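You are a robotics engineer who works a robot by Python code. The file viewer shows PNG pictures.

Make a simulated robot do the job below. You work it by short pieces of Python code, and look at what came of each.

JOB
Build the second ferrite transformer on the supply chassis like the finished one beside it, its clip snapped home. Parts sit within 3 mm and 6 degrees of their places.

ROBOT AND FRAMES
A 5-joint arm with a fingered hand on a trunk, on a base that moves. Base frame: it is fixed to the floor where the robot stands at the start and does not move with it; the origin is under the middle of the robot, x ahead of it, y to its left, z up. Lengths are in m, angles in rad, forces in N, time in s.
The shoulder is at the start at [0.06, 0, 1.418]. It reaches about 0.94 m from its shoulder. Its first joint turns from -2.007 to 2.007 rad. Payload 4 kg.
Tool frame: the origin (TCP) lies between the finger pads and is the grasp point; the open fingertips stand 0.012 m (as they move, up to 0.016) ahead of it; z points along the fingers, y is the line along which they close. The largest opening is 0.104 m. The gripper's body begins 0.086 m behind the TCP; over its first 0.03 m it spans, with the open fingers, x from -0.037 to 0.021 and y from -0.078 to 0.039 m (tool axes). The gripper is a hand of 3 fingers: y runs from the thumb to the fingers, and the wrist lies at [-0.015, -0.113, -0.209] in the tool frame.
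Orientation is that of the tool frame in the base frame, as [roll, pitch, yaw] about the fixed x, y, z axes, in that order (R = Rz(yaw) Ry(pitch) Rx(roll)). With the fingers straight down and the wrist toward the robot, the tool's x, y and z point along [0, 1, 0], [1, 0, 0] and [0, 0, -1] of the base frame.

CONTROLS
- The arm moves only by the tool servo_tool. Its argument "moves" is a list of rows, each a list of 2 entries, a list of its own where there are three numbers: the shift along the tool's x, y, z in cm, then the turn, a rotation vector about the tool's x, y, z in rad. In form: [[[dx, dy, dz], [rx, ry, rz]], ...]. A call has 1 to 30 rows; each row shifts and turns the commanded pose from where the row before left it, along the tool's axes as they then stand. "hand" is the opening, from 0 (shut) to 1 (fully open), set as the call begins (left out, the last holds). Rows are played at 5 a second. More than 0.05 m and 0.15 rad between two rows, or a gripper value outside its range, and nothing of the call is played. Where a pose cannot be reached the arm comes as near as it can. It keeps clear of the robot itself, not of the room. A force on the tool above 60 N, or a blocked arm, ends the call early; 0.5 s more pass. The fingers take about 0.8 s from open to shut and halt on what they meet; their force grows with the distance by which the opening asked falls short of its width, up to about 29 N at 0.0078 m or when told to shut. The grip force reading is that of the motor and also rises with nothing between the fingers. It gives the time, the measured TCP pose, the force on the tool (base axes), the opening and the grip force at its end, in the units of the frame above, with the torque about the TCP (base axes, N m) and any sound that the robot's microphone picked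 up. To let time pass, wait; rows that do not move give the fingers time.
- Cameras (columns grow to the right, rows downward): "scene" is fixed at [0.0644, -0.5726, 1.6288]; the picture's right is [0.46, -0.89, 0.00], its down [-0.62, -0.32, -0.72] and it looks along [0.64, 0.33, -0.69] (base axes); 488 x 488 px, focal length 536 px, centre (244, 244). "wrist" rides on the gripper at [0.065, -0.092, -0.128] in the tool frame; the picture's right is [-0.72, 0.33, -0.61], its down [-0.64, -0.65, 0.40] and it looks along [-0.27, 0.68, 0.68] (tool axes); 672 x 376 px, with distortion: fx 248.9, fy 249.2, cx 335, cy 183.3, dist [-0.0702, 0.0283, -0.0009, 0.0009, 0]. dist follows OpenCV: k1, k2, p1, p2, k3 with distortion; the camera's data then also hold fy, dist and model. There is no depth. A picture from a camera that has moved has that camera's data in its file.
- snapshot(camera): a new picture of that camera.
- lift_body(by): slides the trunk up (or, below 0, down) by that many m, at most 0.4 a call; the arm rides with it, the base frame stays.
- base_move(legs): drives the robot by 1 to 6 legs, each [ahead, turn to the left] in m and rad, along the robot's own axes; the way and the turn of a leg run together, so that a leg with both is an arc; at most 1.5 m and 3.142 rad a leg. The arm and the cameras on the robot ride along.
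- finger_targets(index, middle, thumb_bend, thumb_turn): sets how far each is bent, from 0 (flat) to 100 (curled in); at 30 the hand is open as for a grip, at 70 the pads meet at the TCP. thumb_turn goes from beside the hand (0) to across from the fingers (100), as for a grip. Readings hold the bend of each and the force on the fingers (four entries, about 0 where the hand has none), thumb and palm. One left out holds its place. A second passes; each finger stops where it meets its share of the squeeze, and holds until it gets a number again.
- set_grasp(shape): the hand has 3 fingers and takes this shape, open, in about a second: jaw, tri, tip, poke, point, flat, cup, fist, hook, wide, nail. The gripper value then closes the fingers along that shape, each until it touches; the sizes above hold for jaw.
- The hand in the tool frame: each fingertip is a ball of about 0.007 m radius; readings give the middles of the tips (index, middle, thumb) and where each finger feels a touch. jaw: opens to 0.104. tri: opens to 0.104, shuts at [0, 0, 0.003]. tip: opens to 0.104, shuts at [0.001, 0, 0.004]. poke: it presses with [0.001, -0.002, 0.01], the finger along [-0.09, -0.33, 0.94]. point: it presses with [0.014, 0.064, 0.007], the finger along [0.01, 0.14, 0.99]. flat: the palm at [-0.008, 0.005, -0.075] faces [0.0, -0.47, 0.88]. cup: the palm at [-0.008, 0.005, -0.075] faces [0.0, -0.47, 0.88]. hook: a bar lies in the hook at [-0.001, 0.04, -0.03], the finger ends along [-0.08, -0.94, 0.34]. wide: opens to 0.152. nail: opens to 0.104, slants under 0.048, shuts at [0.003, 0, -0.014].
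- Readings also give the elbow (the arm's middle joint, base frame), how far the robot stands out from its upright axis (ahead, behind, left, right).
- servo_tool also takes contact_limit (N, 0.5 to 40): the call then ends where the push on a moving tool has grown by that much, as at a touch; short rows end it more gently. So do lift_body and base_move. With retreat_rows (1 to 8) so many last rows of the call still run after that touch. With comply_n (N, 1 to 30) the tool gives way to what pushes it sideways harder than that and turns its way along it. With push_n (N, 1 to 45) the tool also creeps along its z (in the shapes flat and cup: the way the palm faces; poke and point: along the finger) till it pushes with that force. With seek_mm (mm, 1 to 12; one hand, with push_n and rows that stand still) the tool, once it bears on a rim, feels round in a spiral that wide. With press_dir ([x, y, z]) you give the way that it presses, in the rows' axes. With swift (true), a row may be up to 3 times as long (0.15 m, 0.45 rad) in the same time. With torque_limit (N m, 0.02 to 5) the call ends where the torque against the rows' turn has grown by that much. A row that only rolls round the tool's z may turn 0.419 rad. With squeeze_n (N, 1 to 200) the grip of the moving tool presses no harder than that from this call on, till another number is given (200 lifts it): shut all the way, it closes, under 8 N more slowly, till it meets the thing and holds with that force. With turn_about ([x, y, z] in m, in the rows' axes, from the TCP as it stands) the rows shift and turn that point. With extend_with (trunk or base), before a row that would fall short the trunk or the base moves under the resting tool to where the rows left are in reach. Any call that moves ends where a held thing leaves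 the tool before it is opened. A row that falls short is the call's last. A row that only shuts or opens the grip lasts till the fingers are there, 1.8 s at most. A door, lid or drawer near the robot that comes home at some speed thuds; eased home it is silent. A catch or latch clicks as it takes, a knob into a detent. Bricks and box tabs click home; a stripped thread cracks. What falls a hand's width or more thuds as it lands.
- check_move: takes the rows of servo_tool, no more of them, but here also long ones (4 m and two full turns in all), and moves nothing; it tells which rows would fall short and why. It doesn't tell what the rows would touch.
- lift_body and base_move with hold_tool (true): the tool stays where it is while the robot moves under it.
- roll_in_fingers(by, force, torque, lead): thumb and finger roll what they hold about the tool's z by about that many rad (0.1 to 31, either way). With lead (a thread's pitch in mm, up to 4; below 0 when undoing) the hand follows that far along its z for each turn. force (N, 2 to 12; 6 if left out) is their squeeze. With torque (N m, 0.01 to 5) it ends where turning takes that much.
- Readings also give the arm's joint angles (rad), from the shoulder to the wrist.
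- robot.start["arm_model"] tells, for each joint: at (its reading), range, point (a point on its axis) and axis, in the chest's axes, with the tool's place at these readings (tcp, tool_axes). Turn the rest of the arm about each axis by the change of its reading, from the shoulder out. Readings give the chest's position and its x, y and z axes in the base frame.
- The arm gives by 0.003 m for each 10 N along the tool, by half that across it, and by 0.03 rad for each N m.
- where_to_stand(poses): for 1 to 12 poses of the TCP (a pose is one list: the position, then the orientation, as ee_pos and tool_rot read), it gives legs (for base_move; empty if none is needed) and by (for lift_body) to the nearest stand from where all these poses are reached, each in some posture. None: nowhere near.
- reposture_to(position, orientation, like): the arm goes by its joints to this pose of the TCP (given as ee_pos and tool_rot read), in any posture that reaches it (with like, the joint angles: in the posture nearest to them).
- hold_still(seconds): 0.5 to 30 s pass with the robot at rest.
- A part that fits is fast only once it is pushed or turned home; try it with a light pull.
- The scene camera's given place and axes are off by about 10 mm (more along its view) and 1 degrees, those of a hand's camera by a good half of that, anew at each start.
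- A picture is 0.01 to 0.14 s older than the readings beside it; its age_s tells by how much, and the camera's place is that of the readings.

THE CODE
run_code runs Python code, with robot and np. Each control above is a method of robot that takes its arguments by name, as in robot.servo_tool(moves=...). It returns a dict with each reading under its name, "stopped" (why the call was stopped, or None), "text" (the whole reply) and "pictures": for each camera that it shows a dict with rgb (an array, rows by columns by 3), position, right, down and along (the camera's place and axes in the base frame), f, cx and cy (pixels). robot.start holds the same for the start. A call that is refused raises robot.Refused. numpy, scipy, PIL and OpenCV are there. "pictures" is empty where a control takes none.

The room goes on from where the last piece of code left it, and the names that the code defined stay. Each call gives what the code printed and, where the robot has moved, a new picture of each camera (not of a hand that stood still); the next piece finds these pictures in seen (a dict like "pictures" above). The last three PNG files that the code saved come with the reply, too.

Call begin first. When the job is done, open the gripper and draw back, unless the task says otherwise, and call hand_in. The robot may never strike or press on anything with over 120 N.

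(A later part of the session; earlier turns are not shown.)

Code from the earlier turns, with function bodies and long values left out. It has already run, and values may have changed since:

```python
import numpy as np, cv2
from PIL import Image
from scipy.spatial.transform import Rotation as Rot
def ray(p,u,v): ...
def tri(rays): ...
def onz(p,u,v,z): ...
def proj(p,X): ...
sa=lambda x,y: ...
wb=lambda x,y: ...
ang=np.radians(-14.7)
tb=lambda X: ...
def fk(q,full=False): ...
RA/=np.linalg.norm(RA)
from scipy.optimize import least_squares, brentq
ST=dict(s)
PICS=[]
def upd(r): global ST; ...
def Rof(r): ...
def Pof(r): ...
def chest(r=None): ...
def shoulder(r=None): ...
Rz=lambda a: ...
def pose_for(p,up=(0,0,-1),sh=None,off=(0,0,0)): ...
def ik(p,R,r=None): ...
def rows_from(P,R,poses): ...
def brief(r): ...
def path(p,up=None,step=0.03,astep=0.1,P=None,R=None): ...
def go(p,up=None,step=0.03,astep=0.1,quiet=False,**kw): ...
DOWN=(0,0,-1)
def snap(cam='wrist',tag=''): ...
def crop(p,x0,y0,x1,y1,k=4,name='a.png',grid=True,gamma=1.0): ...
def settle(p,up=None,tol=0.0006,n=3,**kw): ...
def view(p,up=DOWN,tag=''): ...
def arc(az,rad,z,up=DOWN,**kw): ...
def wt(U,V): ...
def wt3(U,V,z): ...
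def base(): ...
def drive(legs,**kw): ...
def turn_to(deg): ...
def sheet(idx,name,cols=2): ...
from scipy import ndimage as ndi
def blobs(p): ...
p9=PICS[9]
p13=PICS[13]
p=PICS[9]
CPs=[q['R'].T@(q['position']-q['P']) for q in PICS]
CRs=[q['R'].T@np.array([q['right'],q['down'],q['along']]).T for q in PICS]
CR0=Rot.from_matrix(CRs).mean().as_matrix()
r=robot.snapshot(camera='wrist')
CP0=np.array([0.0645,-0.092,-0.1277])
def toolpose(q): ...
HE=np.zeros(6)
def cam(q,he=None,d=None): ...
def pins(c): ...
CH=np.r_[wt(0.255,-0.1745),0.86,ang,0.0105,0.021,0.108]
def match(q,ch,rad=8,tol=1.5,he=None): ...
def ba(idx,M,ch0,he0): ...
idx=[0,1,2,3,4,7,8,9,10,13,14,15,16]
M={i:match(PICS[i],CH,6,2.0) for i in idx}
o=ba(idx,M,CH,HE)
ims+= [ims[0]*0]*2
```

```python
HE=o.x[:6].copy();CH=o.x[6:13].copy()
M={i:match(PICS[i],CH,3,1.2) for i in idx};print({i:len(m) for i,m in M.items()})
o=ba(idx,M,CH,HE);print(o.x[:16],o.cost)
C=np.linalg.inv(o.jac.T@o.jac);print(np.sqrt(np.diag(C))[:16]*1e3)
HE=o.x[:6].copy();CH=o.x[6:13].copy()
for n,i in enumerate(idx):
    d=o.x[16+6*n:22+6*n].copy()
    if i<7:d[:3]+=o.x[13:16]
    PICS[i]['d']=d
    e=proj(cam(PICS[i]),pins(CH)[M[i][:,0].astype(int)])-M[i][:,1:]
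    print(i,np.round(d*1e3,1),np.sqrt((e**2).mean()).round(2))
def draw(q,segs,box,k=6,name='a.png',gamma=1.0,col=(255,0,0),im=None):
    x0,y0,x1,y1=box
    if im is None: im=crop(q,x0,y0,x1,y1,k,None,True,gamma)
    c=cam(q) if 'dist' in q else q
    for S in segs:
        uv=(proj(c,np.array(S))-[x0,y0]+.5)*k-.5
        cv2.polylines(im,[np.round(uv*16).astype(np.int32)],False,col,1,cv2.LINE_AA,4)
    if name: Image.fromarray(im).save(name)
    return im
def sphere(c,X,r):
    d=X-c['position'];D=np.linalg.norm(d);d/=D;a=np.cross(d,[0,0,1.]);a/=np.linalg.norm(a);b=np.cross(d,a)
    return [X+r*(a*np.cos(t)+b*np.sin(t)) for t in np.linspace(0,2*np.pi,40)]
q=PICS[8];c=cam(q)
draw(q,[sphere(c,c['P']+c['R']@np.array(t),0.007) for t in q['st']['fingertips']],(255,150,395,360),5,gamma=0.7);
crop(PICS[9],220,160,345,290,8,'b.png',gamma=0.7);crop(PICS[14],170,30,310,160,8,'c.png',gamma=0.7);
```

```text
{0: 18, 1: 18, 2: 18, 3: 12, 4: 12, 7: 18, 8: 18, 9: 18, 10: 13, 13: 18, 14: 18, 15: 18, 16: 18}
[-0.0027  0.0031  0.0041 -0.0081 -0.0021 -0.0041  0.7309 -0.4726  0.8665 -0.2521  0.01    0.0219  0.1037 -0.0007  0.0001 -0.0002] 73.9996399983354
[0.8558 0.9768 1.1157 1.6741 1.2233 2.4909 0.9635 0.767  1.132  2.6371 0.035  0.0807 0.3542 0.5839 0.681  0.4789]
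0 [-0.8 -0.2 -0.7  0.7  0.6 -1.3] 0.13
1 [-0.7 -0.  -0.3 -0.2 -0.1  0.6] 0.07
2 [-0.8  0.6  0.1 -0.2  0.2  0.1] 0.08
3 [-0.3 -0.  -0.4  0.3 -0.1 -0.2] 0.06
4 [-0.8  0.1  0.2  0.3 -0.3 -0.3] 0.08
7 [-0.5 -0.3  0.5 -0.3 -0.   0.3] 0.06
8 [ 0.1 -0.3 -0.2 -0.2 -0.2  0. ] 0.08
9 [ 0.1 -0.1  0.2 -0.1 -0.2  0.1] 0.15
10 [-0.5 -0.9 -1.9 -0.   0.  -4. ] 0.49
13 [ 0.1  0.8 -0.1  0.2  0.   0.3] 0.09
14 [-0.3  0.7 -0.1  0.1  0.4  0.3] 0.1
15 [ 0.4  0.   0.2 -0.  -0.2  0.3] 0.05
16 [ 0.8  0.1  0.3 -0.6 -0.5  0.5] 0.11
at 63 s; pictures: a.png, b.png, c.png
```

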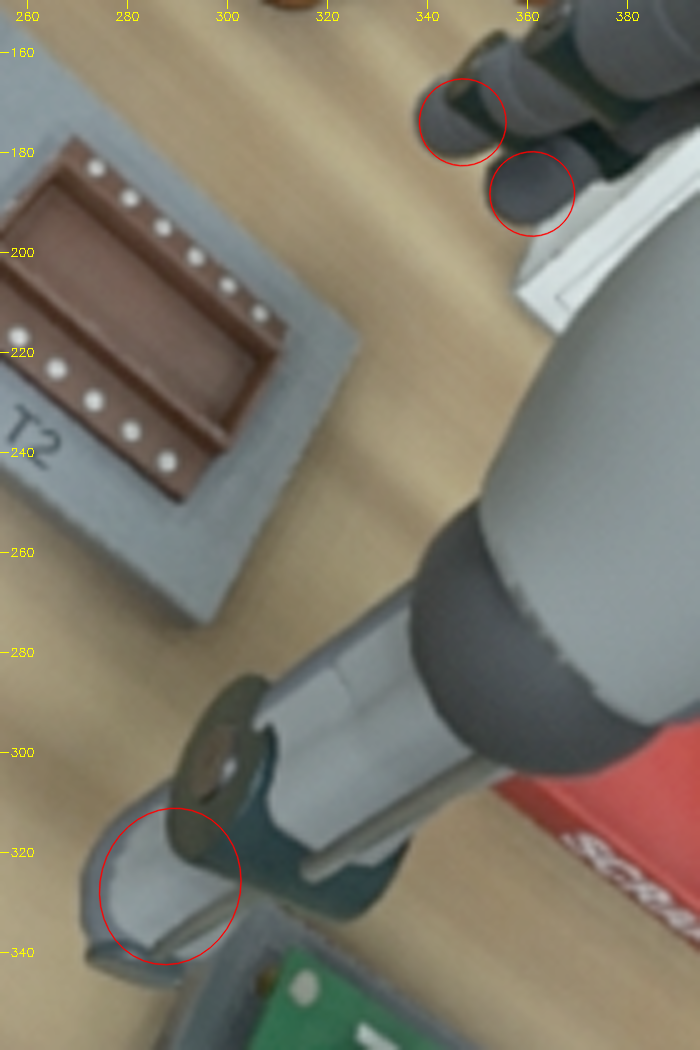

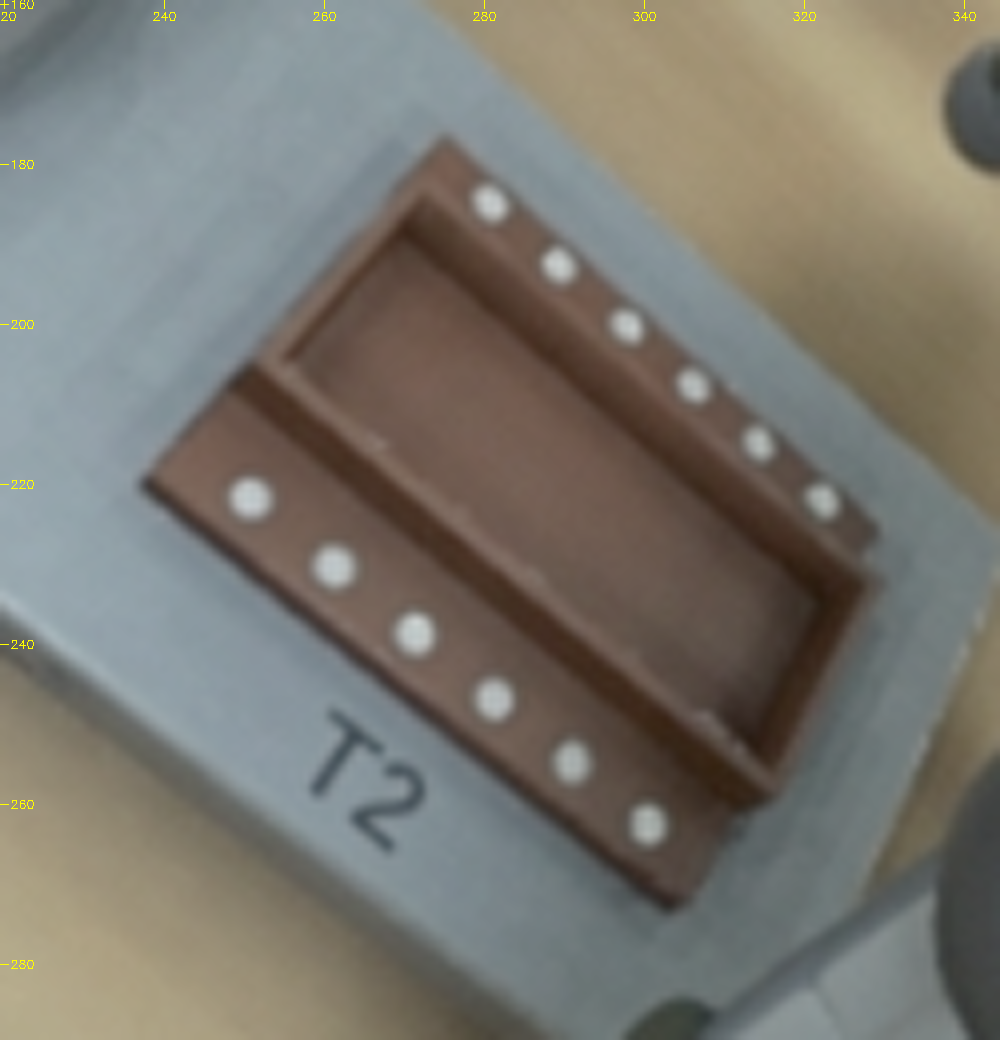

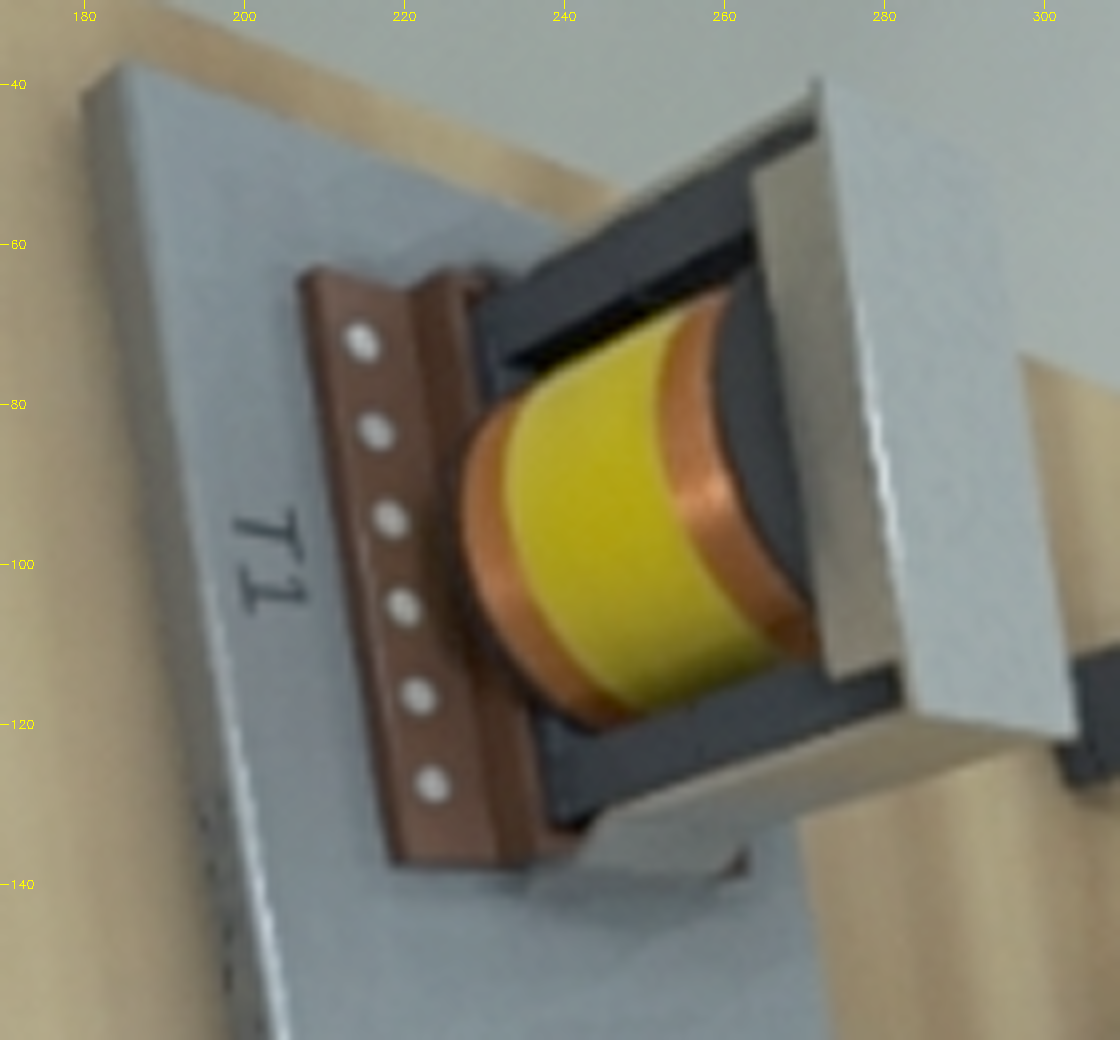

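```python
def blobs(p):
    g=p['rgb'].astype(float)[:,:,1:].mean(2)
    d=ndi.gaussian_filter(g,1.5)-ndi.gaussian_filter(g,2.8)
    m=(d==ndi.maximum_filter(d,5))&(d>2.5)
    out=[]
    for y,x in zip(*np.nonzero(m)):
        if 4<y<371 and 4<x<667:
            dx=(d[y,x-1]-d[y,x+1])/(2*(d[y,x-1]-2*d[y,x]+d[y,x+1]));dy=(d[y-1,x]-d[y+1,x])/(2*(d[y-1,x]-2*d[y,x]+d[y+1,x]))
            out.append((x+dx,y+dy,d[y,x]*2))
    return np.array(out)
del PICS[10]['bl'];PICS[10].pop('d');M[10]=match(PICS[10],CH,3,1.2)
o=ba(idx,M,CH,HE);print(o.x[:16],o.cost,len(M[10]))
HE=o.x[:6].copy();CH=o.x[6:13].copy()
for n,i in enumerate(idx):
    d=o.x[16+6*n:22+6*n].copy()
    if i<7:d[:3]+=o.x[13:16]
    PICS[i]['d']=d
print(PICS[10]['d'])
# primitives in a local frame: ('b',lo,hi) ; ('c',r,z0,z1,[cx,cy])
def prim_edges(pr,eye,n=8):
    P=[];T=[]
    if pr[0]=='b':
        lo,hi=np.array(pr[1]),np.array(pr[2])
        for ax in range(3):
            o1,o2=[a for a in range(3) if a!=ax]
            m=pr[3][ax] if len(pr)>3 else n
            for a in (lo[o1],hi[o1]):
                for b in (lo[o2],hi[o2]):
                    X=np.zeros((m,3));X[:,o1]=a;X[:,o2]=b;X[:,ax]=lo[ax]+(hi[ax]-lo[ax])*(0.12+0.76*np.arange(m)/max(m-1,1))
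                    P.append(X);T.append(np.tile(np.eye(3)[ax],(m,1)))
    elif pr[0] in 'cr':
        r=pr[1];t=np.linspace(0,2*np.pi,40,endpoint=False)
        for z in (pr[2:4] if pr[0]=='c' else pr[2:3]):
            P.append(np.stack([r*np.cos(t),r*np.sin(t),z+0*t],1));T.append(np.stack([-np.sin(t),np.cos(t),0*t],1))
        if pr[0]=='c':
            a=np.arctan2(eye[1],eye[0]);b=np.arccos(min(1,r/np.hypot(*eye[:2])))
            for s_ in(-1,1):
                z=np.linspace(.15,.85,n)*(pr[3]-pr[2])+pr[2]
                P.append(np.stack([r*np.cos(a+s_*b)+0*z,r*np.sin(a+s_*b)+0*z,z],1));T.append(np.tile([0,0,1.],(n,1)))
    elif pr[0]=='l':
        a,b=np.array(pr[1]),np.array(pr[2]);m=pr[3] if len(pr)>3 else n
        P.append(a+(b-a)*np.linspace(.1,.9,m)[:,None]);T.append(np.tile((b-a)/np.linalg.norm(b-a),(m,1)))
    else: return np.zeros((0,3)),np.zeros((0,3))
    return np.vstack(P),np.vstack(T)
def inside(pr,X,e):
    if pr[0] in 'bB': return ((X>np.array(pr[1])+e)&(X<np.array(pr[2])-e)).all(-1)
    if pr[0] in 'cC': return (np.hypot(X[...,0],X[...,1])<pr[1]-e)&(X[...,2]>pr[2]+e)&(X[...,2]<pr[3]-e)
    return np.zeros(X.shape[:-1],bool)
def visible(prs,X,eye):
    d=eye-X;d/=np.linalg.norm(d,axis=1)[:,None]
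    S=X[:,None]+d[:,None]*np.r_[np.arange(0.0005,0.01,0.0005),np.arange(0.01,0.1,0.001)][None,:,None]
    v=np.ones(len(X),bool)
    for pr in prs: v&=~inside(pr,S,0.00005).any(1)
    return v
def model_pts(prs,pose,c):
    t,R=pose;eye=R.T@(c['position']-t)
    E=[prim_edges(pr,eye) for pr in prs]
    X=np.vstack([e[0] for e in E]);T=np.vstack([e[1] for e in E])
    return X,T,eye
def capsule_mask(q,uv,grow=0.0):
    """True where the hand may cover the pixel"""
    return np.zeros(len(uv),bool) if 'mask' not in q else q['mask'][np.clip(uv[:,1].round().astype(int),0,375),np.clip(uv[:,0].round().astype(int),0,671)]
def fit(model,x0,free,views,rads=(4,3,2,1.5,1.5),gmin=2.0,prior=None,occ=None,verbose=True):
    x=dict(x0)
    for rad in rads:
        obs=[]
        for q in views:
            c=cam(q) if 'dist' in q else q;prs,pose=model(x,q);X,T,eye=model_pts(prs,pose,c);t,R=pose
            vis=visible(prs,X,eye);Xw=X@R.T+t
            if occ:
                for oprs,(ot,oR) in occ(q): vis&=visible(oprs,(Xw-ot)@oR,oR.T@(c['position']-ot))
            uv=proj(c,Xw);tg=proj(c,Xw+T@R.T*1e-4)-uv;ln=np.linalg.norm(tg,axis=1);tg/=ln[:,None]+1e-12;nr=np.stack([-tg[:,1],tg[:,0]],1)
            H,W=q['rgb'].shape[:2]
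            vis&=(uv[:,0]>5)&(uv[:,0]<W-6)&(uv[:,1]>5)&(uv[:,1]<H-6)&~capsule_mask(q,uv)
            if 'f32' not in q: q['f32']=q['rgb'].astype(np.float32)
            ss=np.arange(-rad-.5,rad+.51,0.25);ids=np.nonzero(vis)[0]
            prof=0
            for w in(-1,0,1):
                S=uv[ids,None]+nr[ids,None]*ss[None,:,None]+tg[ids,None]*w*0.8
                prof=prof+np.stack([ndi.map_coordinates(q['f32'][:,:,ch],[S[...,1],S[...,0]],order=3,prefilter=False) for ch in range(3)],-1)/3
            g=np.linalg.norm(prof[:,2:]-prof[:,:-2],axis=2)/0.5/np.sqrt(3);sm=ss[1:-1]
            j=g.argmax(1);ok=(j>0)&(j<len(sm)-1)&(g.max(1)>gmin);j=np.clip(j,1,len(sm)-2);a=np.arange(len(j))
            off=sm[j]+0.25*(g[a,j-1]-g[a,j+1])/(2*(g[a,j-1]-2*g[a,j]+g[a,j+1])-1e-9)
            ids=ids[ok];obs.append((q,c,ids,uv[ids]+nr[ids]*off[ok,None],nr[ids],np.minimum(g.max(1)[ok]/12,1)))
        def f(v):
            xx=dict(x);xx.update(zip(free,v));res=[]
            for q,c,ids,tgt,nr,w in obs:
                prs,pose=model(xx,q);X,T,eye=model_pts(prs,pose,c)
                res.append(w*((proj(c,X[ids]@pose[1].T+pose[0])-tgt)*nr).sum(1)/0.3)
            if prior: res.append(np.array([(xx[k]-m)/s_ for k,(m,s_) in prior.items()]))
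            return np.concatenate(res)
        o=least_squares(f,[x[k] for k in free],loss='cauchy',x_scale=0.001);x.update(zip(free,map(float,o.x)))
    if verbose:
        sd=np.sqrt(np.abs(np.diag(np.linalg.pinv(o.jac.T@o.jac))))
        print(' '.join(f'{k}={x[k]*1e3:.1f}({s_*1e3:.1f})' for k,s_ in zip(free,sd)),'n',len(o.fun),'med',np.median(np.abs(o.fun)).round(2))
    return x
def overlay(model,x,views,half=45,k=6,name='a.png',cols=3,gamma=0.65,occ=None):
    ims=[]
    for q in views:
        c=cam(q) if 'dist' in q else q;prs,pose=model(x,q);X,T,eye=model_pts(prs,pose,c);t,R=pose;vis=visible(prs,X,eye)
        uv=proj(c,X@R.T+t);cc=(uv.min(0)+uv.max(0))/2;H,W=q['rgb'].shape[:2]
        x0=int(np.clip(cc[0]-half,0,W-2*half));y0=int(np.clip(cc[1]-half,0,H-2*half))
        im=crop(q,x0,y0,x0+2*half,y0+2*half,k,None,True,gamma);mk=capsule_mask(q,uv)
        for (u,v),m_ in zip(uv[vis],mk[vis]): cv2.circle(im,(int(((u-x0+.5)*k-.5)*16),int(((v-y0+.5)*k-.5)*16)),20,(0,160,255) if m_ else (255,0,0),-1,cv2.LINE_AA,4)
        ims.append(im)
    cols=min(cols,len(ims))
    while len(ims)%cols: ims.append(ims[0]*0)
    Image.fromarray(np.vstack([np.hstack(ims[i:i+cols]) for i in range(0,len(ims),cols)])).save(name)
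def core_prims(x):
    L,W,H,t,a,r=[x[k] for k in 'LWHtar']
    ps=[('B',[-L/2,-W/2,0],[L/2,W/2,t]),('B',[-L/2,-W/2,0],[-L/2+a,W/2,H]),('B',[L/2-a,-W/2,0],[L/2,W/2,H]),('C',r,0,H),('r',r,H),('c',r,t,H)]
    ps=ps[:4]+ps[5:]
    prof=[(-L/2,0),(L/2,0),(L/2,H),(L/2-a,H),(L/2-a,t),(-L/2+a,t),(-L/2+a,H),(-L/2,H)]
    for i,(u,z) in enumerate(prof):
        u2,z2=prof[(i+1)%8];m=16 if abs(u2-u)>0.02 else (8 if abs(z2-z)>0.005 else 3)
        for y in(-W/2,W/2): ps.append(('l',[u,y,z],[u2,y,z2],m))
        ps.append(('l',[u,-W/2,z],[u,W/2,z],8))
    return ps
Rx=lambda a:Rot.from_euler('x',a).as_matrix()
def m_lo(x,q): return core_prims(x),(np.array([x['x'],x['y'],x['z']]),Rz(x['yaw']))
def m_up(x,q): return core_prims(x),(np.array([x['x'],x['y'],x['z']+x['H']]),Rz(x['yaw'])@Rx(np.pi))
for a,b in [((281,201.5),(230,211.5)),((227,266),(233,275))]: print(tri([ray(cam(PICS[11]),*a),ray(cam(PICS[12]),*b)]))
print(tri([ray(cam(PICS[11]),263,236),ray(cam(PICS[12]),945-672,236),ray(cam(PICS[1]),234.5,59),ray(cam(PICS[10]),234,132)]))
print(tri([ray(cam(PICS[11]),297,131),ray(cam(PICS[12]),917-672,148),ray(cam(PICS[2]),185,41),ray(cam(PICS[10]),262.5,66)]))
```

```text
[-0.0026  0.0033  0.0039 -0.0069 -0.0027 -0.0042  0.7308 -0.4726  0.8664 -0.2516  0.01    0.0219  0.1037 -0.0007  0.     -0.0001] 51.80711525980503 11
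[-0.0006 -0.0005 -0.0014 -0.0003  0.     -0.0021]
(array([ 0.8467, -0.3683,  1.0126]), [0.0012915858336503567, 0.0012915858336504972])
(array([ 0.8327, -0.3694,  0.979 ]), [0.0031692919265940557, 0.003169291926593811])
(array([ 0.9011, -0.4027,  0.8777]), [0.001584589919134006, 0.0017083917672647288, 0.00114252868490027, 0.000537814355097085])
(array([ 1.0648, -0.3816,  0.8448]), [0.0013758773292096768, 0.001105032715313191, 0.001178070110053619, 0.0009417594829410137])
at 63 s; pictures: none, as the robot has not moved
```

```python
LO=dict(x=0.9011,y=-0.4027,z=0.848,yaw=0.03,L=0.059,W=0.022,H=0.030,t=0.008,a=0.007,r=0.0105)
V=[PICS[i] for i in (1,10,11,12,13,14,15,9)]
LO=fit(m_lo,LO,['x','y','z','yaw','L','W','H'],V,rads=(4,3,2))
LO=fit(m_lo,LO,['x','y','z','yaw','L','W','H','t','a','r'],V,rads=(2,1.5,1.5,1))
overlay(m_lo,LO,V[:6],45,6)
```

```text
x=901.5(0.1) y=-402.7(0.0) z=848.2(0.1) yaw=33.9(1.0) L=59.8(0.1) W=21.9(0.1) H=30.3(0.1) n 1277 med 0.74
x=901.6(0.1) y=-402.7(0.0) z=848.3(0.1) yaw=33.6(1.0) L=60.0(0.1) W=21.9(0.1) H=30.1(0.1) t=7.8(0.3) a=7.2(0.1) r=10.6(0.0) n 1225 med 0.68
at 63 s; pictures: a.png
```

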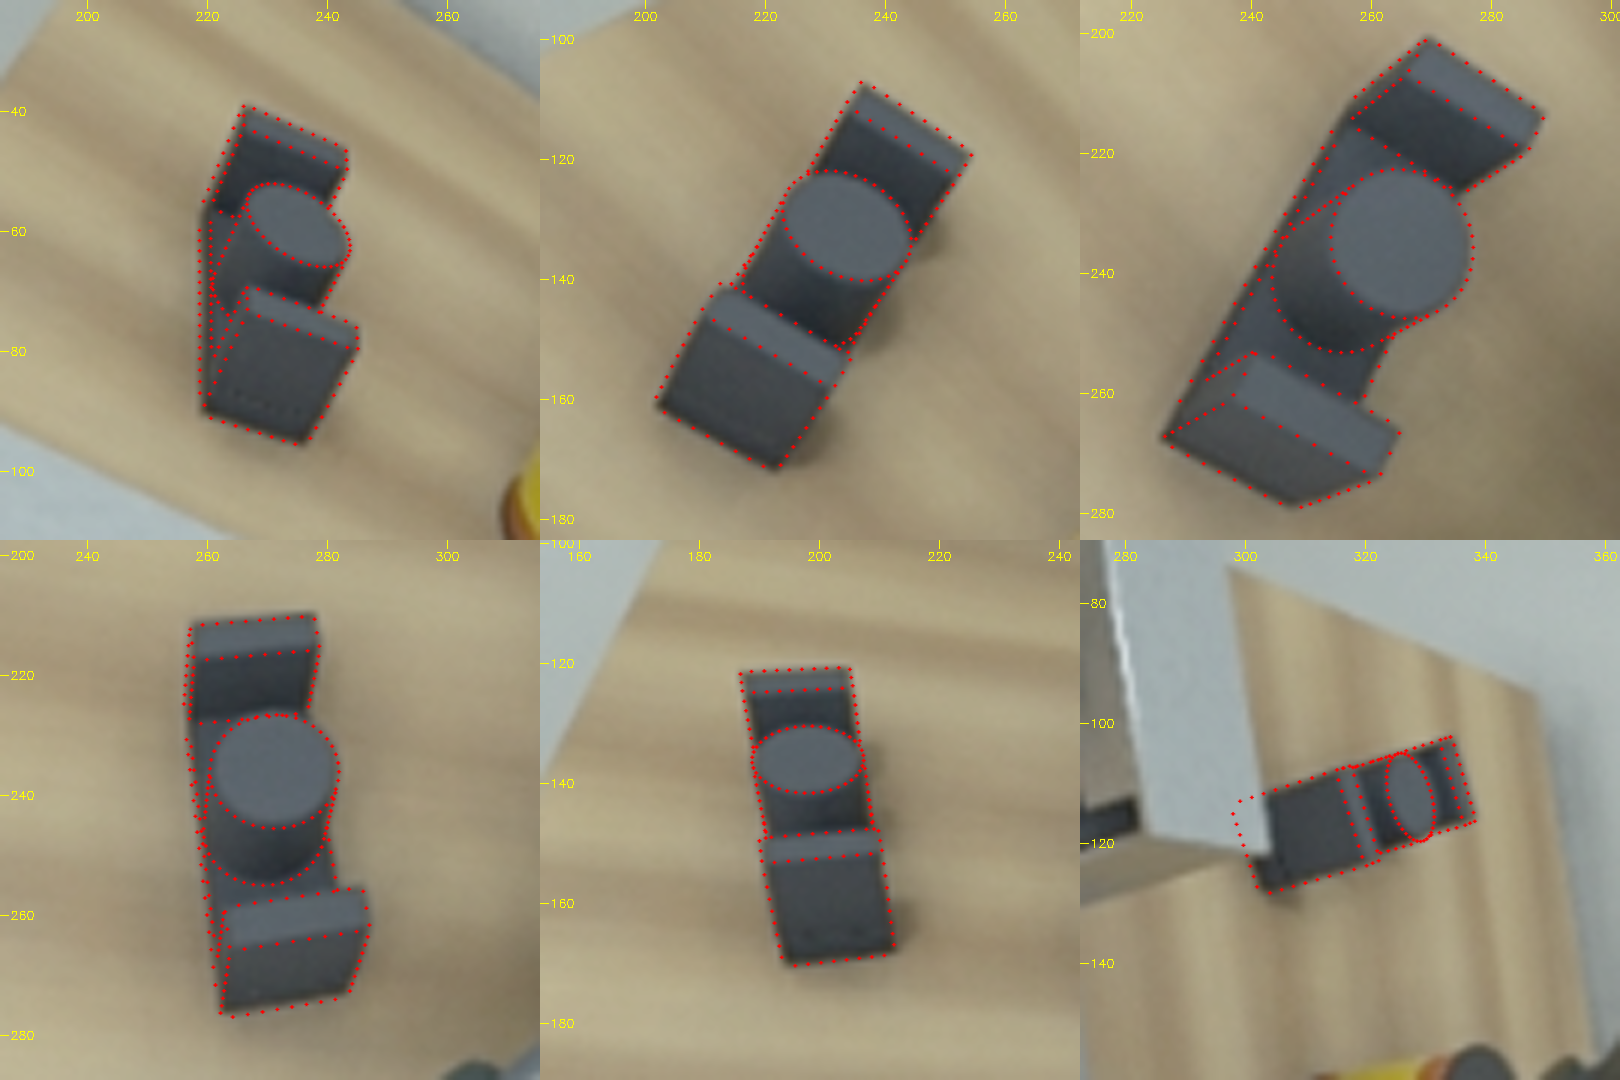

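```python
LO.update(L=0.060,W=0.022,H=0.030,t=0.008,a=0.007,r=0.0106);ZT=0.8483
def hdr_prims(x):
    a,b,A,B,h,PW,PL,tp=[x[k] for k in('a','b','A','B','h','PW','PL','tp')]
    ps=[('B',[-PW,-PL,-tp],[PW,PL,0]),('B',[a,-B,0],[A,B,h]),('B',[-A,-B,0],[-a,B,h]),('B',[-A,b,0],[A,B,h]),('B',[-A,-B,0],[A,-b,h])]
    for (u,v,z) in((a,b,h),(A,B,h),(a,b,x['fl']),(PW,PL,0),(PW,PL,-tp)):
        for s_ in(-1,1): ps+=[('l',[s_*u,-v,z],[s_*u,v,z],16),('l',[-u,s_*v,z],[u,s_*v,z],10)]
    for s_ in(-1,1): ps+=[('l',[s_*A,-B,0],[s_*A,B,0],16)]
    return ps
def m_h(x,q): return hdr_prims(x),(np.array([x['x'],x['y'],x['z']]),Rz(x['yaw']))
HD=dict(x=CH[0],y=CH[1],z=CH[2]-0.003,yaw=CH[3],a=0.012,b=0.031,A=0.0145,B=0.0335,h=0.007,PW=0.027,PL=0.0335,tp=0.003,fl=0.0)
V=[PICS[i] for i in (9,10,13,14,16,2,1,8,15)]
HD=fit(m_h,HD,['z','PW','PL','h','A','B','a','b'],V,rads=(2,1.5,1.5,1),gmin=1.5)
HD=fit(m_h,HD,['x','y','z','PW','PL','h','A','B','a','b','tp','fl'],V,rads=(1,1),gmin=1.5)
overlay(m_h,HD,V[:6],55,5,'a.png')
def bob_prims(x):
    return [('C',x['R'],0,x['H']),('c',x['R'],0,x['H']),('r',x['r'],x['H'])]
def m_b(x,q): return bob_prims(x),(np.array([x['x'],x['y'],x['z']]),np.eye(3))
X,e=tri([ray(cam(PICS[10]),296,190),ray(cam(PICS[1]),298,92),ray(cam(PICS[13]),266.5,516-376)]);print(X,e)
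BO=dict(x=X[0],y=X[1],z=ZT,R=0.021,r=0.012,H=X[2]-ZT)
V=[PICS[i] for i in (1,10,13,15,9,16)]
BO=fit(m_b,BO,['x','y','R','r','H'],V,rads=(3,2,1.5,1))
overlay(m_b,BO,V,35,7,'b.png')
UP=dict(LO,x=0.930,y=-0.496,yaw=-0.28)
occB=lambda q:[m_b(dict(BO,R=BO['R']+0.002,H=BO['H']+0.002),q)]
V=[PICS[i] for i in (1,10,13,15,9,2)]
UP=fit(m_up,UP,['x','y','yaw'],V,rads=(4,3,2,1.5,1),occ=occB)
overlay(m_up,UP,V,35,7,'c.png')
```

```text
z=863.7(0.0) PW=26.9(0.0) PL=33.6(0.0) h=7.5(0.1) A=13.4(0.0) B=32.3(0.1) a=13.4(0.0) b=32.2(0.0) n 1877 med 1.03
x=730.1(0.0) y=-472.6(0.0) z=864.9(0.1) PW=26.9(0.0) PL=33.8(0.0) h=7.4(0.1) A=13.5(0.0) B=31.9(0.0) a=13.5(0.0) b=31.8(0.0) tp=0.4(0.1) fl=-0.4(0.1) n 1957 med 0.69
[ 0.8696 -0.4803  0.8936] [0.0005410692000207096, 0.0004101384186842475, 0.0007096792589369316]
x=870.0(0.1) y=-480.9(0.0) R=21.3(0.0) r=11.1(0.0) H=43.8(0.1) n 644 med 0.4
x=934.2(0.1) y=-498.0(0.1) yaw=-269.8(2.6) n 390 med 0.68
at 63 s; pictures: a.png, b.png, c.png
```

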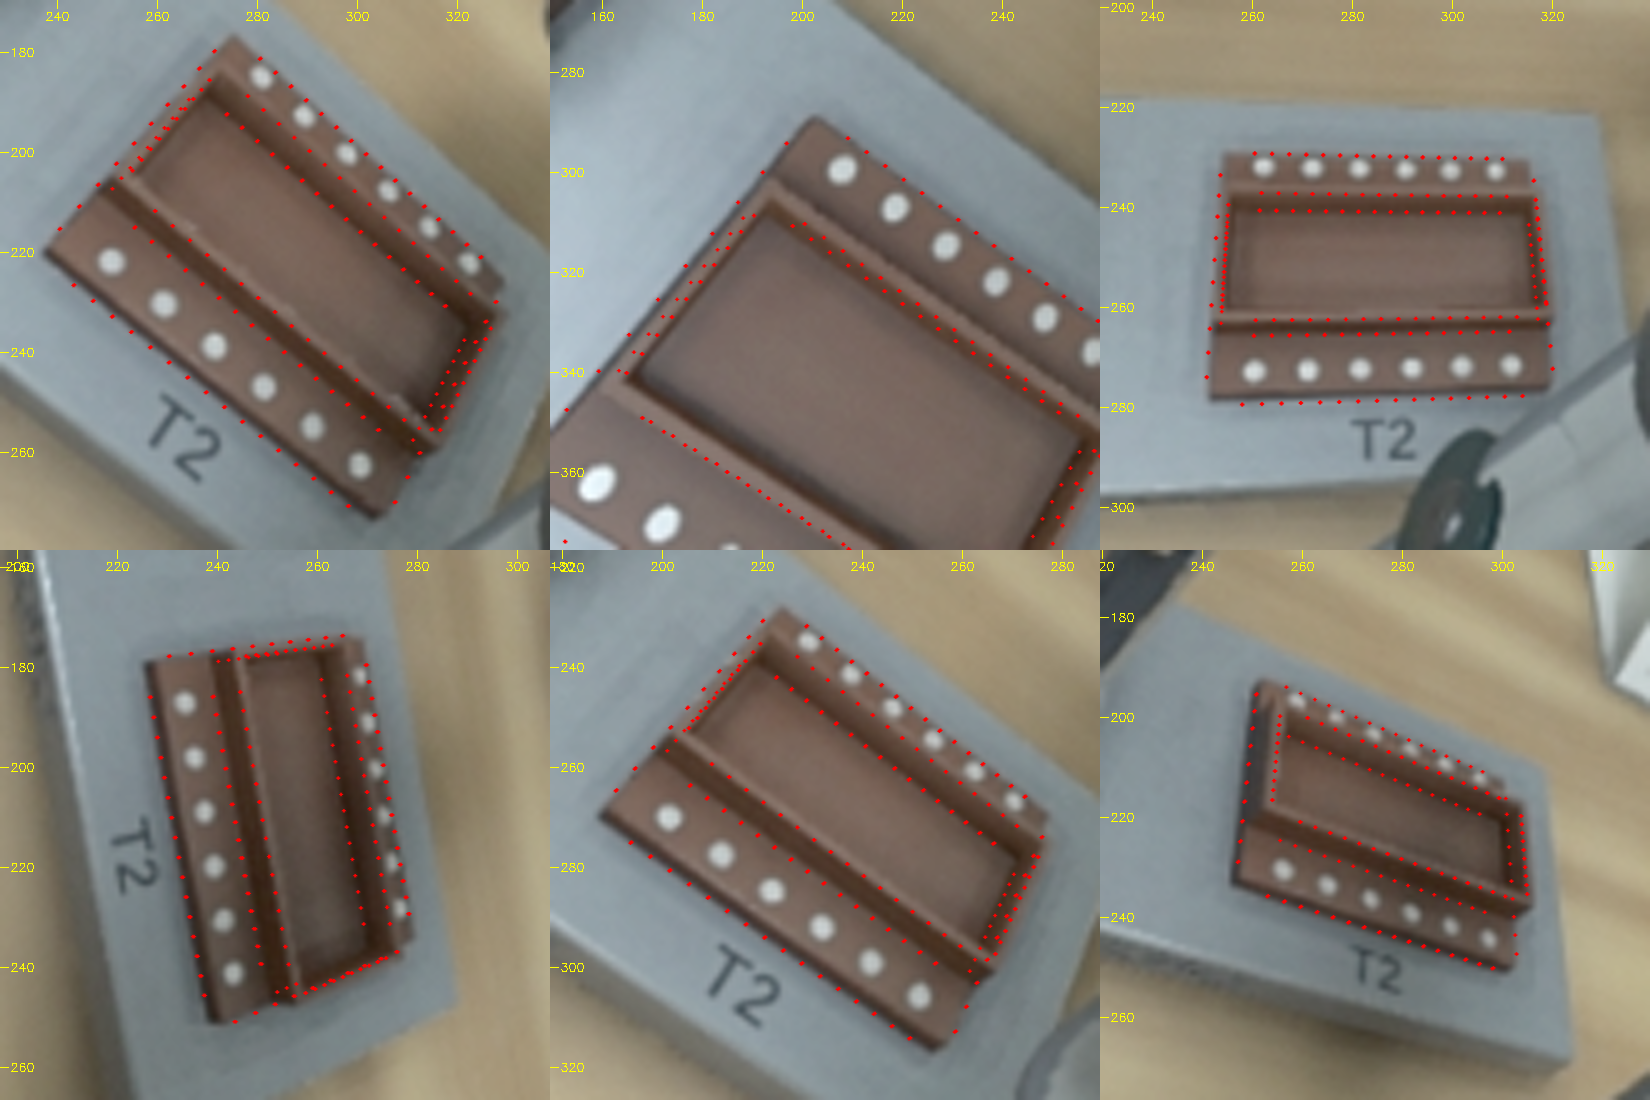

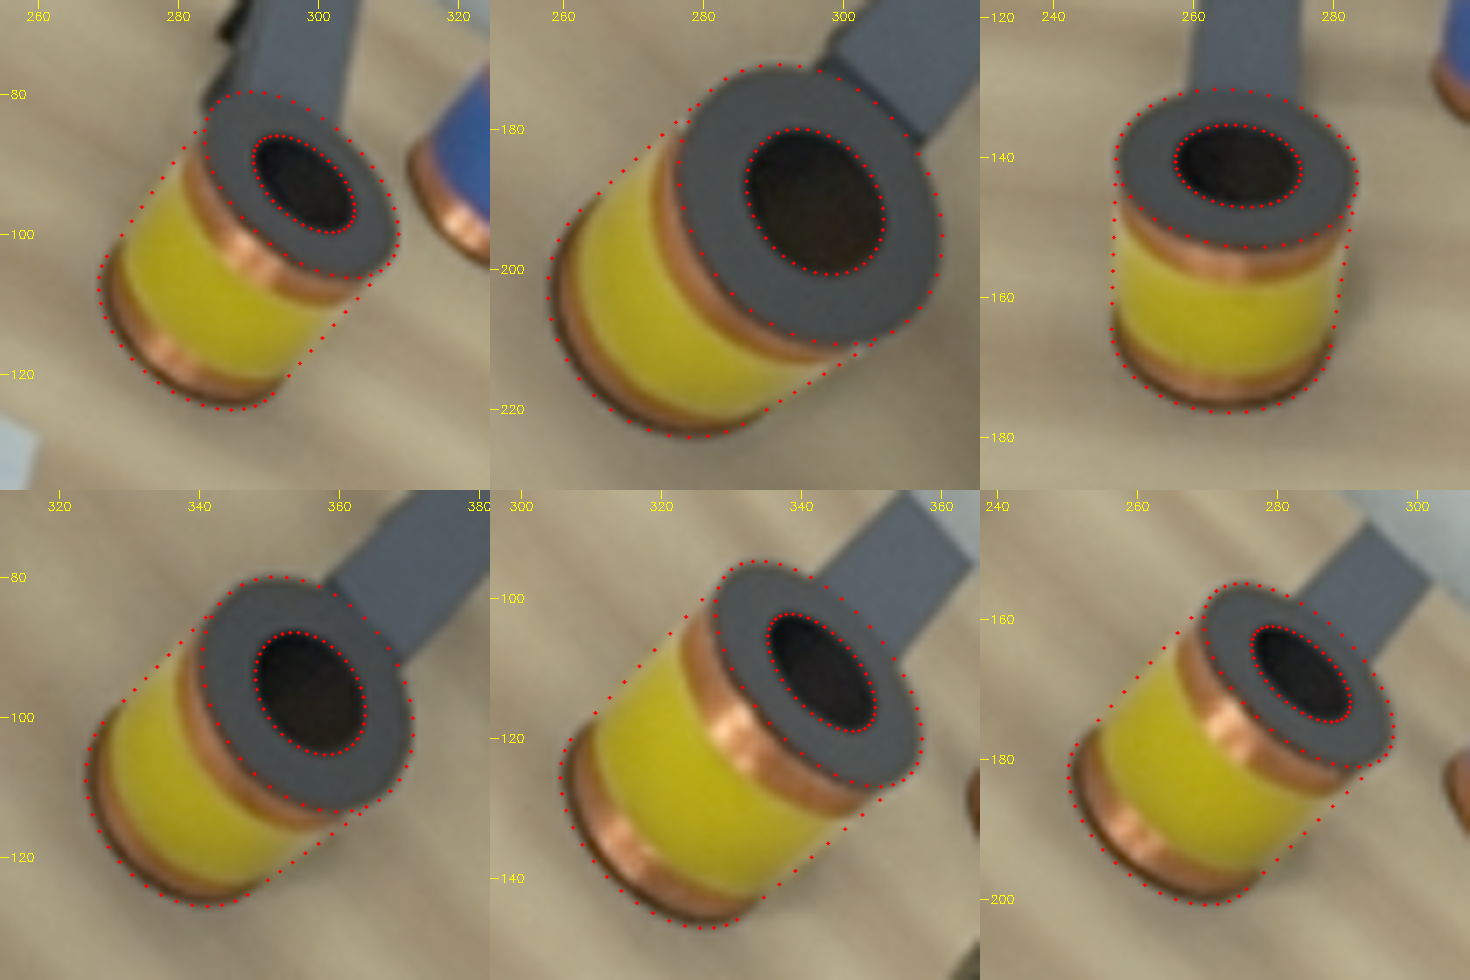

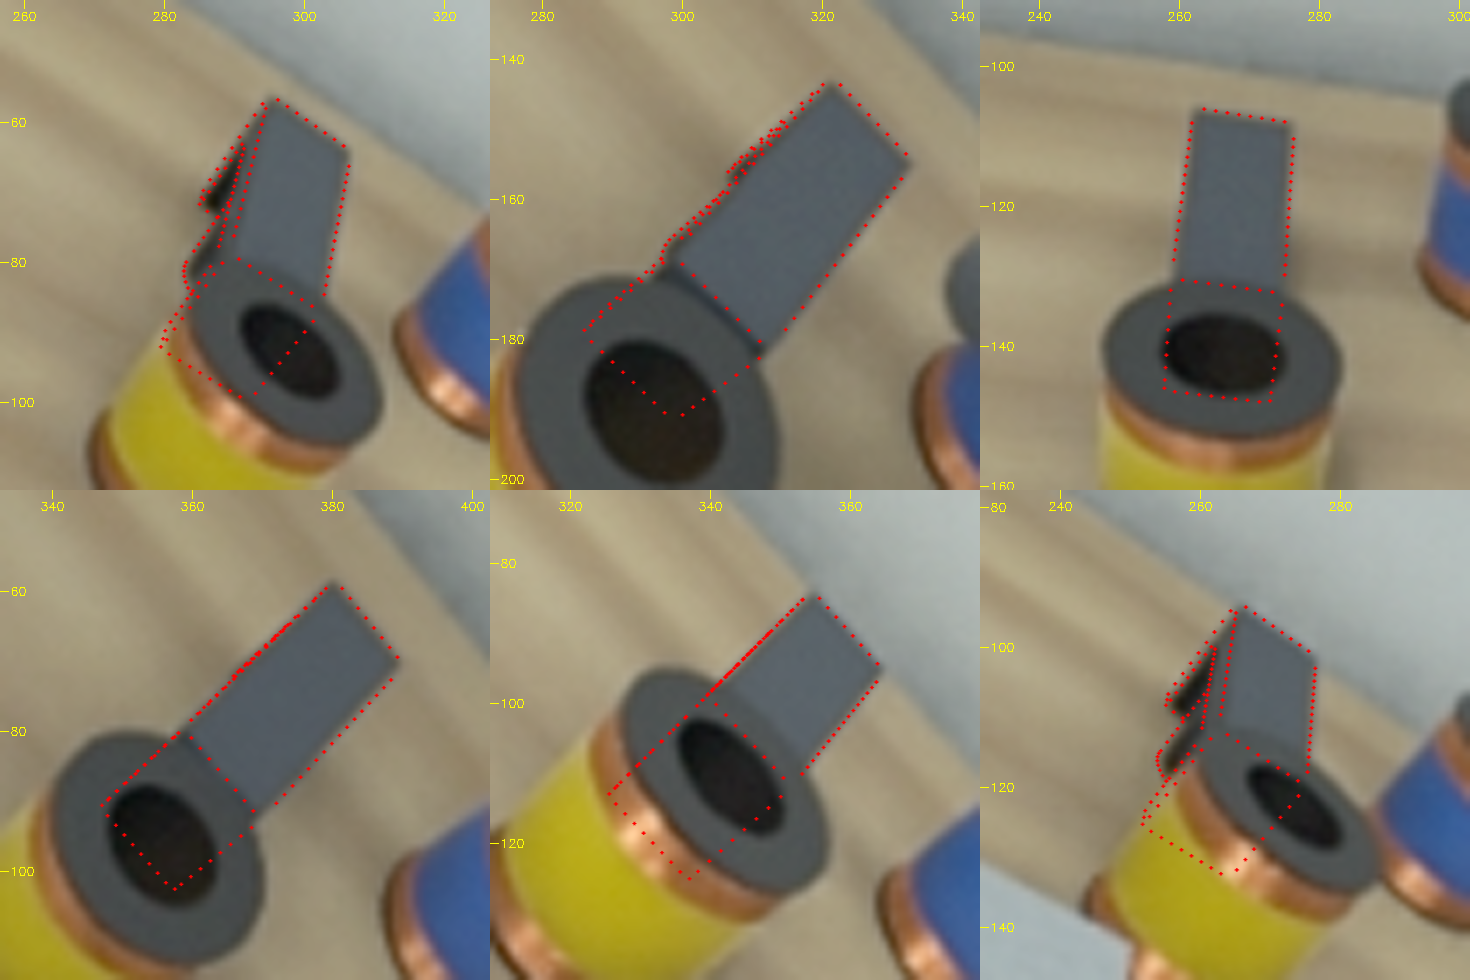

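```python
def pnp(q,rad=3,show=True,use=None):
    q.pop('d',None);m=match(q,CH,rad,1.2)
    if use is not None: m=m[np.isin(m[:,0],use)]
    if len(m)<4: print('few pins',len(m));return None
    X=pins(CH)[m[:,0].astype(int)]
    f=lambda d:np.r_[d[:3]/0.001,d[3:]/0.0012,((proj(cam(q,None,d),X)-m[:,1:])/0.15).ravel()]
    o=least_squares(f,np.zeros(6),loss='soft_l1',x_scale=1e-3);q['d']=o.x
    if show: print('  pnp n',len(m),'d',np.round(o.x*1e3,1),'res',np.sqrt(np.mean(o.fun[6:]**2)*0.15**2).round(2))
    return cam(q)
def readpose(r):
    c,A=chest(r);pp,RR=fk(r['joint angles']);Ps=[Pof(r),c+A@(pp-np.array([0.0007,0,0.0004]))];Rs=[Rof(r),A@RR]
    w=r.get('pictures',{}).get('wrist')
    if w is not None:
        Rt=Rot.from_matrix(np.array([w['right'],w['down'],w['along']]).T@CR0.T).as_matrix();Ps.append(w['position']-Rt@CP0);Rs.append(Rt)
    return np.mean(Ps,0),Rot.from_matrix(Rs).mean().as_matrix()
view(wt3(0.22,-0.19,0.94),DOWN);c0=pnp(PICS[-1])
P,R=c0['P'],c0['R'];up0=R.T@[0,0,1]
for d in ([0,0,0],[0.001,0,0],[0,0.001,0],[0,0,-0.001],[0.003,0,0],[-0.004,-0.001,0.001],[0,0,-0.02],[0,0,0.02]):
    p2,R2=pose_for(P+d,up0)
    r=upd(robot.servo_tool(moves=rows_from(P,R,[(p2,R2)])));P,R=p2,R2
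    c=pnp(snap(),show=False)
    print(d,'true-cmd',np.round(1e3*(c['P']-P),2),np.round(1e3*Rot.from_matrix(c['R']@R.T).as_rotvec(),1),'read-true',np.round(1e3*(readpose(r)[0]-c['P']),1),r['time'])
```

```text
17 [0.6955, -0.4783, 0.9407] [3.138, -0.001, 1.366] [-0.04, 0.675, 0.0, 2.058, 0.0, -0.241, 0.003] None
  pnp n 18 d [-0.4  0.1  0.2 -0.6 -0.8  1. ] res 0.08
[0, 0, 0] true-cmd [ 0.65 -0.93 -1.12] [-0.5  0.9 -0.1] read-true [ 0.1 -0.  -0.5] 64.9
[0.001, 0, 0] true-cmd [-0.47 -0.84 -0.99] [-0.8  0.7 -0.7] read-true [ 0.1 -0.  -0.5] 65.1
[0, 0.001, 0] true-cmd [ 0.  -0.5 -0.2] [ 0.7 -0.5 -1.8] read-true [ 0.5 -0.3  0.1] 65.6
[0, 0, -0.001] true-cmd [-0.03 -0.35 -0.26] [ 0.3  0.6 -1.7] read-true [ 0.6 -0.4 -0.8] 66.0
[0.003, 0, 0] true-cmd [ 0.34 -0.39 -1.66] [ 1.1  0.7 -2.4] read-true [ 0.3 -0.1  0.1] 66.6
[-0.004, -0.001, 0.001] true-cmd [ 1.34 -1.02 -0.08] [-0.2 -0.6 -0.2] read-true [-0.3 -0.3 -0.1] 67.2
[0, 0, -0.02] true-cmd [ 0.33 -1.26 -1.08] [-0.3  0.2 -0.6] read-true [-0.5 -0.3  0.2] 67.8
[0, 0, 0.02] true-cmd [-0.09 -0.77 -0.96] [-0.6 -0.3 -0.4] read-true [-0.2  0.8 -0.6] 68.4
at 68 s; pictures: scene, wrist
```

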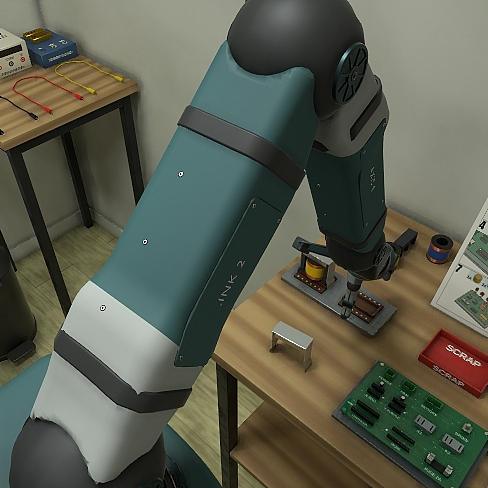

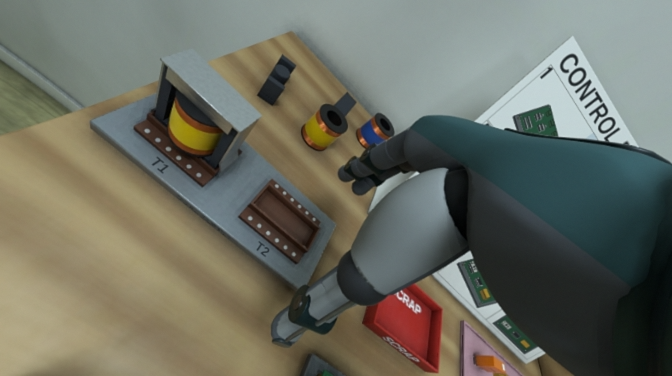

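```python
CMD=[P+np.array([0.0003,-0.0007,-0.0008]),R]
def resync(r=None):
    global CMD
    P,R=readpose(r or ST);CMD=[P,pose_for(P,R.T@[0,0,1])[1] if abs((R.T@[0,0,1])@RA)<0.97 else R]
def play(ps,K=0.3,**kw):
    global CMD
    for i in range(0,len(ps),30):
        r=upd(robot.servo_tool(moves=rows_from(*CMD,ps[i:i+30]),**kw))
        Pm,Rm=readpose(r);Pt,Rt=ps[i:i+30][-1]
        if r['stopped'] or np.linalg.norm(Pm-Pt)>0.004 or any(k in kw for k in('push_n','comply_n')):
            CMD=[Pm,Rm]
            if r['stopped']: break
        else: CMD=[Pt+K*(Pm-Pt),Rot.from_rotvec(K*Rot.from_matrix(Rm@Rt.T).as_rotvec()).as_matrix()@Rt]
    return r
def rep(r,tgt=None):
    Pm,Rm=readpose(r)
    print(f"t {r['time']} P {np.round(Pm,4)}",'' if tgt is None else f"err {np.round(1e3*(Pm-tgt),1)}",'hd %.1f'%np.degrees(np.arctan2(Rm[1,1],Rm[0,1])-CH[3]),'up',np.round(Rm[2],3),'F',r.get('mean force',r['force']),'op',r['opening'],'gf',r['grasp_force'],'stop',r['stopped'],[ (k,v) for k,v in r.items() if 'sound' in k or 'hear' in k])
def mv(p,up=None,step=0.025,astep=0.08,still=0,K=0.3,quiet=False,**kw):
    ps=path(p,up,step,astep,*CMD);ps+=[ps[-1]]*still
    r=play(ps,K,**kw)
    if not quiet: rep(r,np.array(p))
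    return r
def arc(az,rad,z,up=DOWN,**kw):
    """swing about the shoulder to the azimuth az (deg, relative to the base's heading)"""
    sh=shoulder();d=CMD[0]-sh;hd=ST['robot x, y, heading'][2];a0=(np.arctan2(d[1],d[0])-hd+np.pi)%(2*np.pi)-np.pi+hd;r0=np.hypot(*d[:2]);z0=CMD[0][2]
    u0=CMD[1].T@[0,0,1];up=np.array(up,float)/np.linalg.norm(up);a1=np.radians(az)+hd
    n=max(1,int(np.ceil(max(abs(a1-a0)*max(rad,r0)/0.025,abs(a1-a0)/0.08,abs(rad-r0)/0.025,abs(z-z0)/0.025,np.linalg.norm(up-u0)/0.06))))
    ps=[]
    for t in np.arange(1,n+1)/n:
        a=a0+(a1-a0)*t;rr=r0+(rad-r0)*t
        ps.append(pose_for([sh[0]+rr*np.cos(a),sh[1]+rr*np.sin(a),z0+(z-z0)*t],u0+(up-u0)*t))
    r=play(ps,**kw);rep(r,ps[-1][0]);return r
def drive(legs,**kw):
    r=upd(robot.base_move(legs=[[float(a),float(b)] for a,b in legs],**kw));resync();b=base();print('base',np.round(b[0],4),round(b[1],2),'stop',r['stopped'],'op',r['opening'],'gf',r['grasp_force']);return r
def stand_for(X,heading,D,up=DOWN):
    """shoulder xy from which tool y has this heading at X, at distance D"""
    f=lambda a:(lambda R:(np.arctan2(R[1,1],R[0,1])-heading+np.pi)%(2*np.pi)-np.pi)(pose_for(np.r_[X[:2],0.9],up,np.r_[np.array(X[:2])-D*np.array([np.cos(a),np.sin(a)]),1.2])[1])
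    a=brentq(f,heading-1,heading+1);return np.array(X[:2])-D*np.array([np.cos(a),np.sin(a)])
sh=stand_for([LO['x'],LO['y']],LO['yaw'],0.735);print('shoulder',tb(sh),'now',tb(shoulder()))
mv(CMD[0]+[0,0,0.06],DOWN);arc(0,0.42,1.03)
dV=tb(sh)[1]-tb(shoulder())[1]
drive([[-0.12,0]]);turn_to(25);drive([[dV/np.sin(np.radians(25)),0]]);turn_to(0);turn_to(0) if abs(base()[1])>1 else None
drive([[-0.365-base()[0][0],0]])
print(tb(shoulder()),np.arctan2(*pose_for([LO['x'],LO['y'],0.87])[1][[1,0],1]),LO['yaw'])
```

```text
shoulder [-0.2979 -0.2885] now [-0.3079 -0.2331]
t 69.4 P [ 0.6942 -0.4784  0.9997] err [-1.2 -0.1 -0.4] hd 2.7 up [ 0.001 -0.005 -1.   ] F [-0.8, 0.5, 0.0] op 0.1037 gf 0.1 stop None []
t 71.1 P [ 0.5798 -0.4843  1.0304] err [-0.2  1.4  0.4] hd -1.2 up [ 0.     0.002 -1.   ] F [0.0, 0.0, 1.0] op 0.1037 gf 0.1 stop None []
base [-0.4905 -0.2389] 0.89 stop None op 0.1037 gf 0.0
base [-0.4869 -0.2354] 25.36 stop None op 0.1037 gf 0.1
base [-0.6017 -0.2934] 24.9 stop None op 0.1037 gf 0.1
base [-0.6001 -0.2889] 0.09 stop None op 0.1037 gf 0.0
base [-0.3715 -0.2871] 0.03 stop None op 0.1037 gf 0.1
[-0.3111 -0.2887] 0.028904508984879576 0.03360247817176023
at 80 s; pictures: scene, wrist
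```

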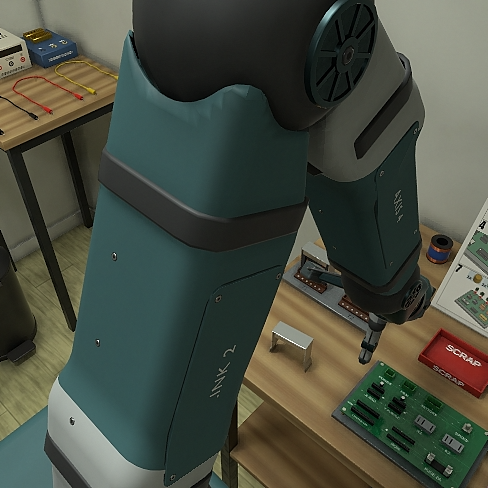

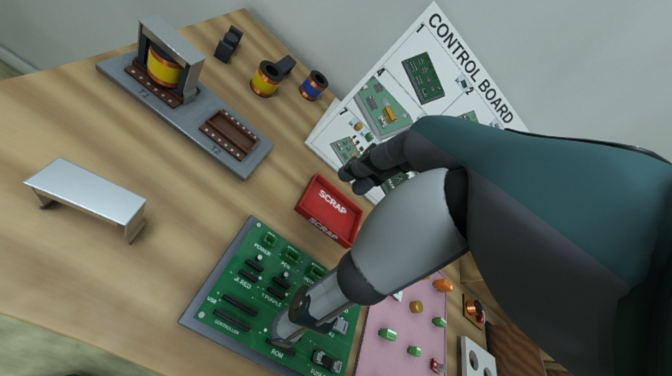

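```python
XO=-0.002   # core's middle along tool x, between the two fingers
def over(X,z,off=(XO,0,0),up=DOWN): return pose_for([X[0],X[1],z],up,off=off)[0]
lo=[LO['x'],LO['y']]
print(ik(*pose_for(over(lo,0.873),DOWN)))
mv(over(lo,1.0),DOWN,hand=0.76)
mv(over(lo,0.915),DOWN,still=2)
q=snap();print(ST['fingertips'],ST['bend'])
HANDMASK=np.zeros((376,672),np.uint8)
LO2=fit(m_lo,LO,['x','y','yaw'],[q],rads=(3,2,1.5))
overlay(m_lo,LO2,[q],70,6)
```

```text
(array([-0.2873,  1.2858,  0.9722,  0.238 ,  0.0003]), np.float64(1.6042695772583133e-05))
t 83.8 P [ 0.9023 -0.4017  0.9998] err [ 0.7 -1.  -0.2] hd 16.2 up [-0.    -0.001 -1.   ] F [0.3, -0.4, 0.0] op 0.0786 gf 0.0 stop None []
t 85.0 P [ 0.902  -0.3993  0.9152] err [0.5 1.4 0.2] hd 16.2 up [ 0.001 -0.    -1.   ] F [0.21, 0.12, 0.0] op 0.0786 gf 0.2 stop None []
[[0.006, 0.0471, 0.0034], [-0.0108, 0.0467, 0.0044], [-0.0006, -0.0468, 0.0031]] [40.0, 40.0, 40.0, 99.0]
x=902.4(0.1) y=-403.3(0.1) yaw=27.7(2.9) n 173 med 0.44
at 85 s; pictures: scene, wrist, a.png
```

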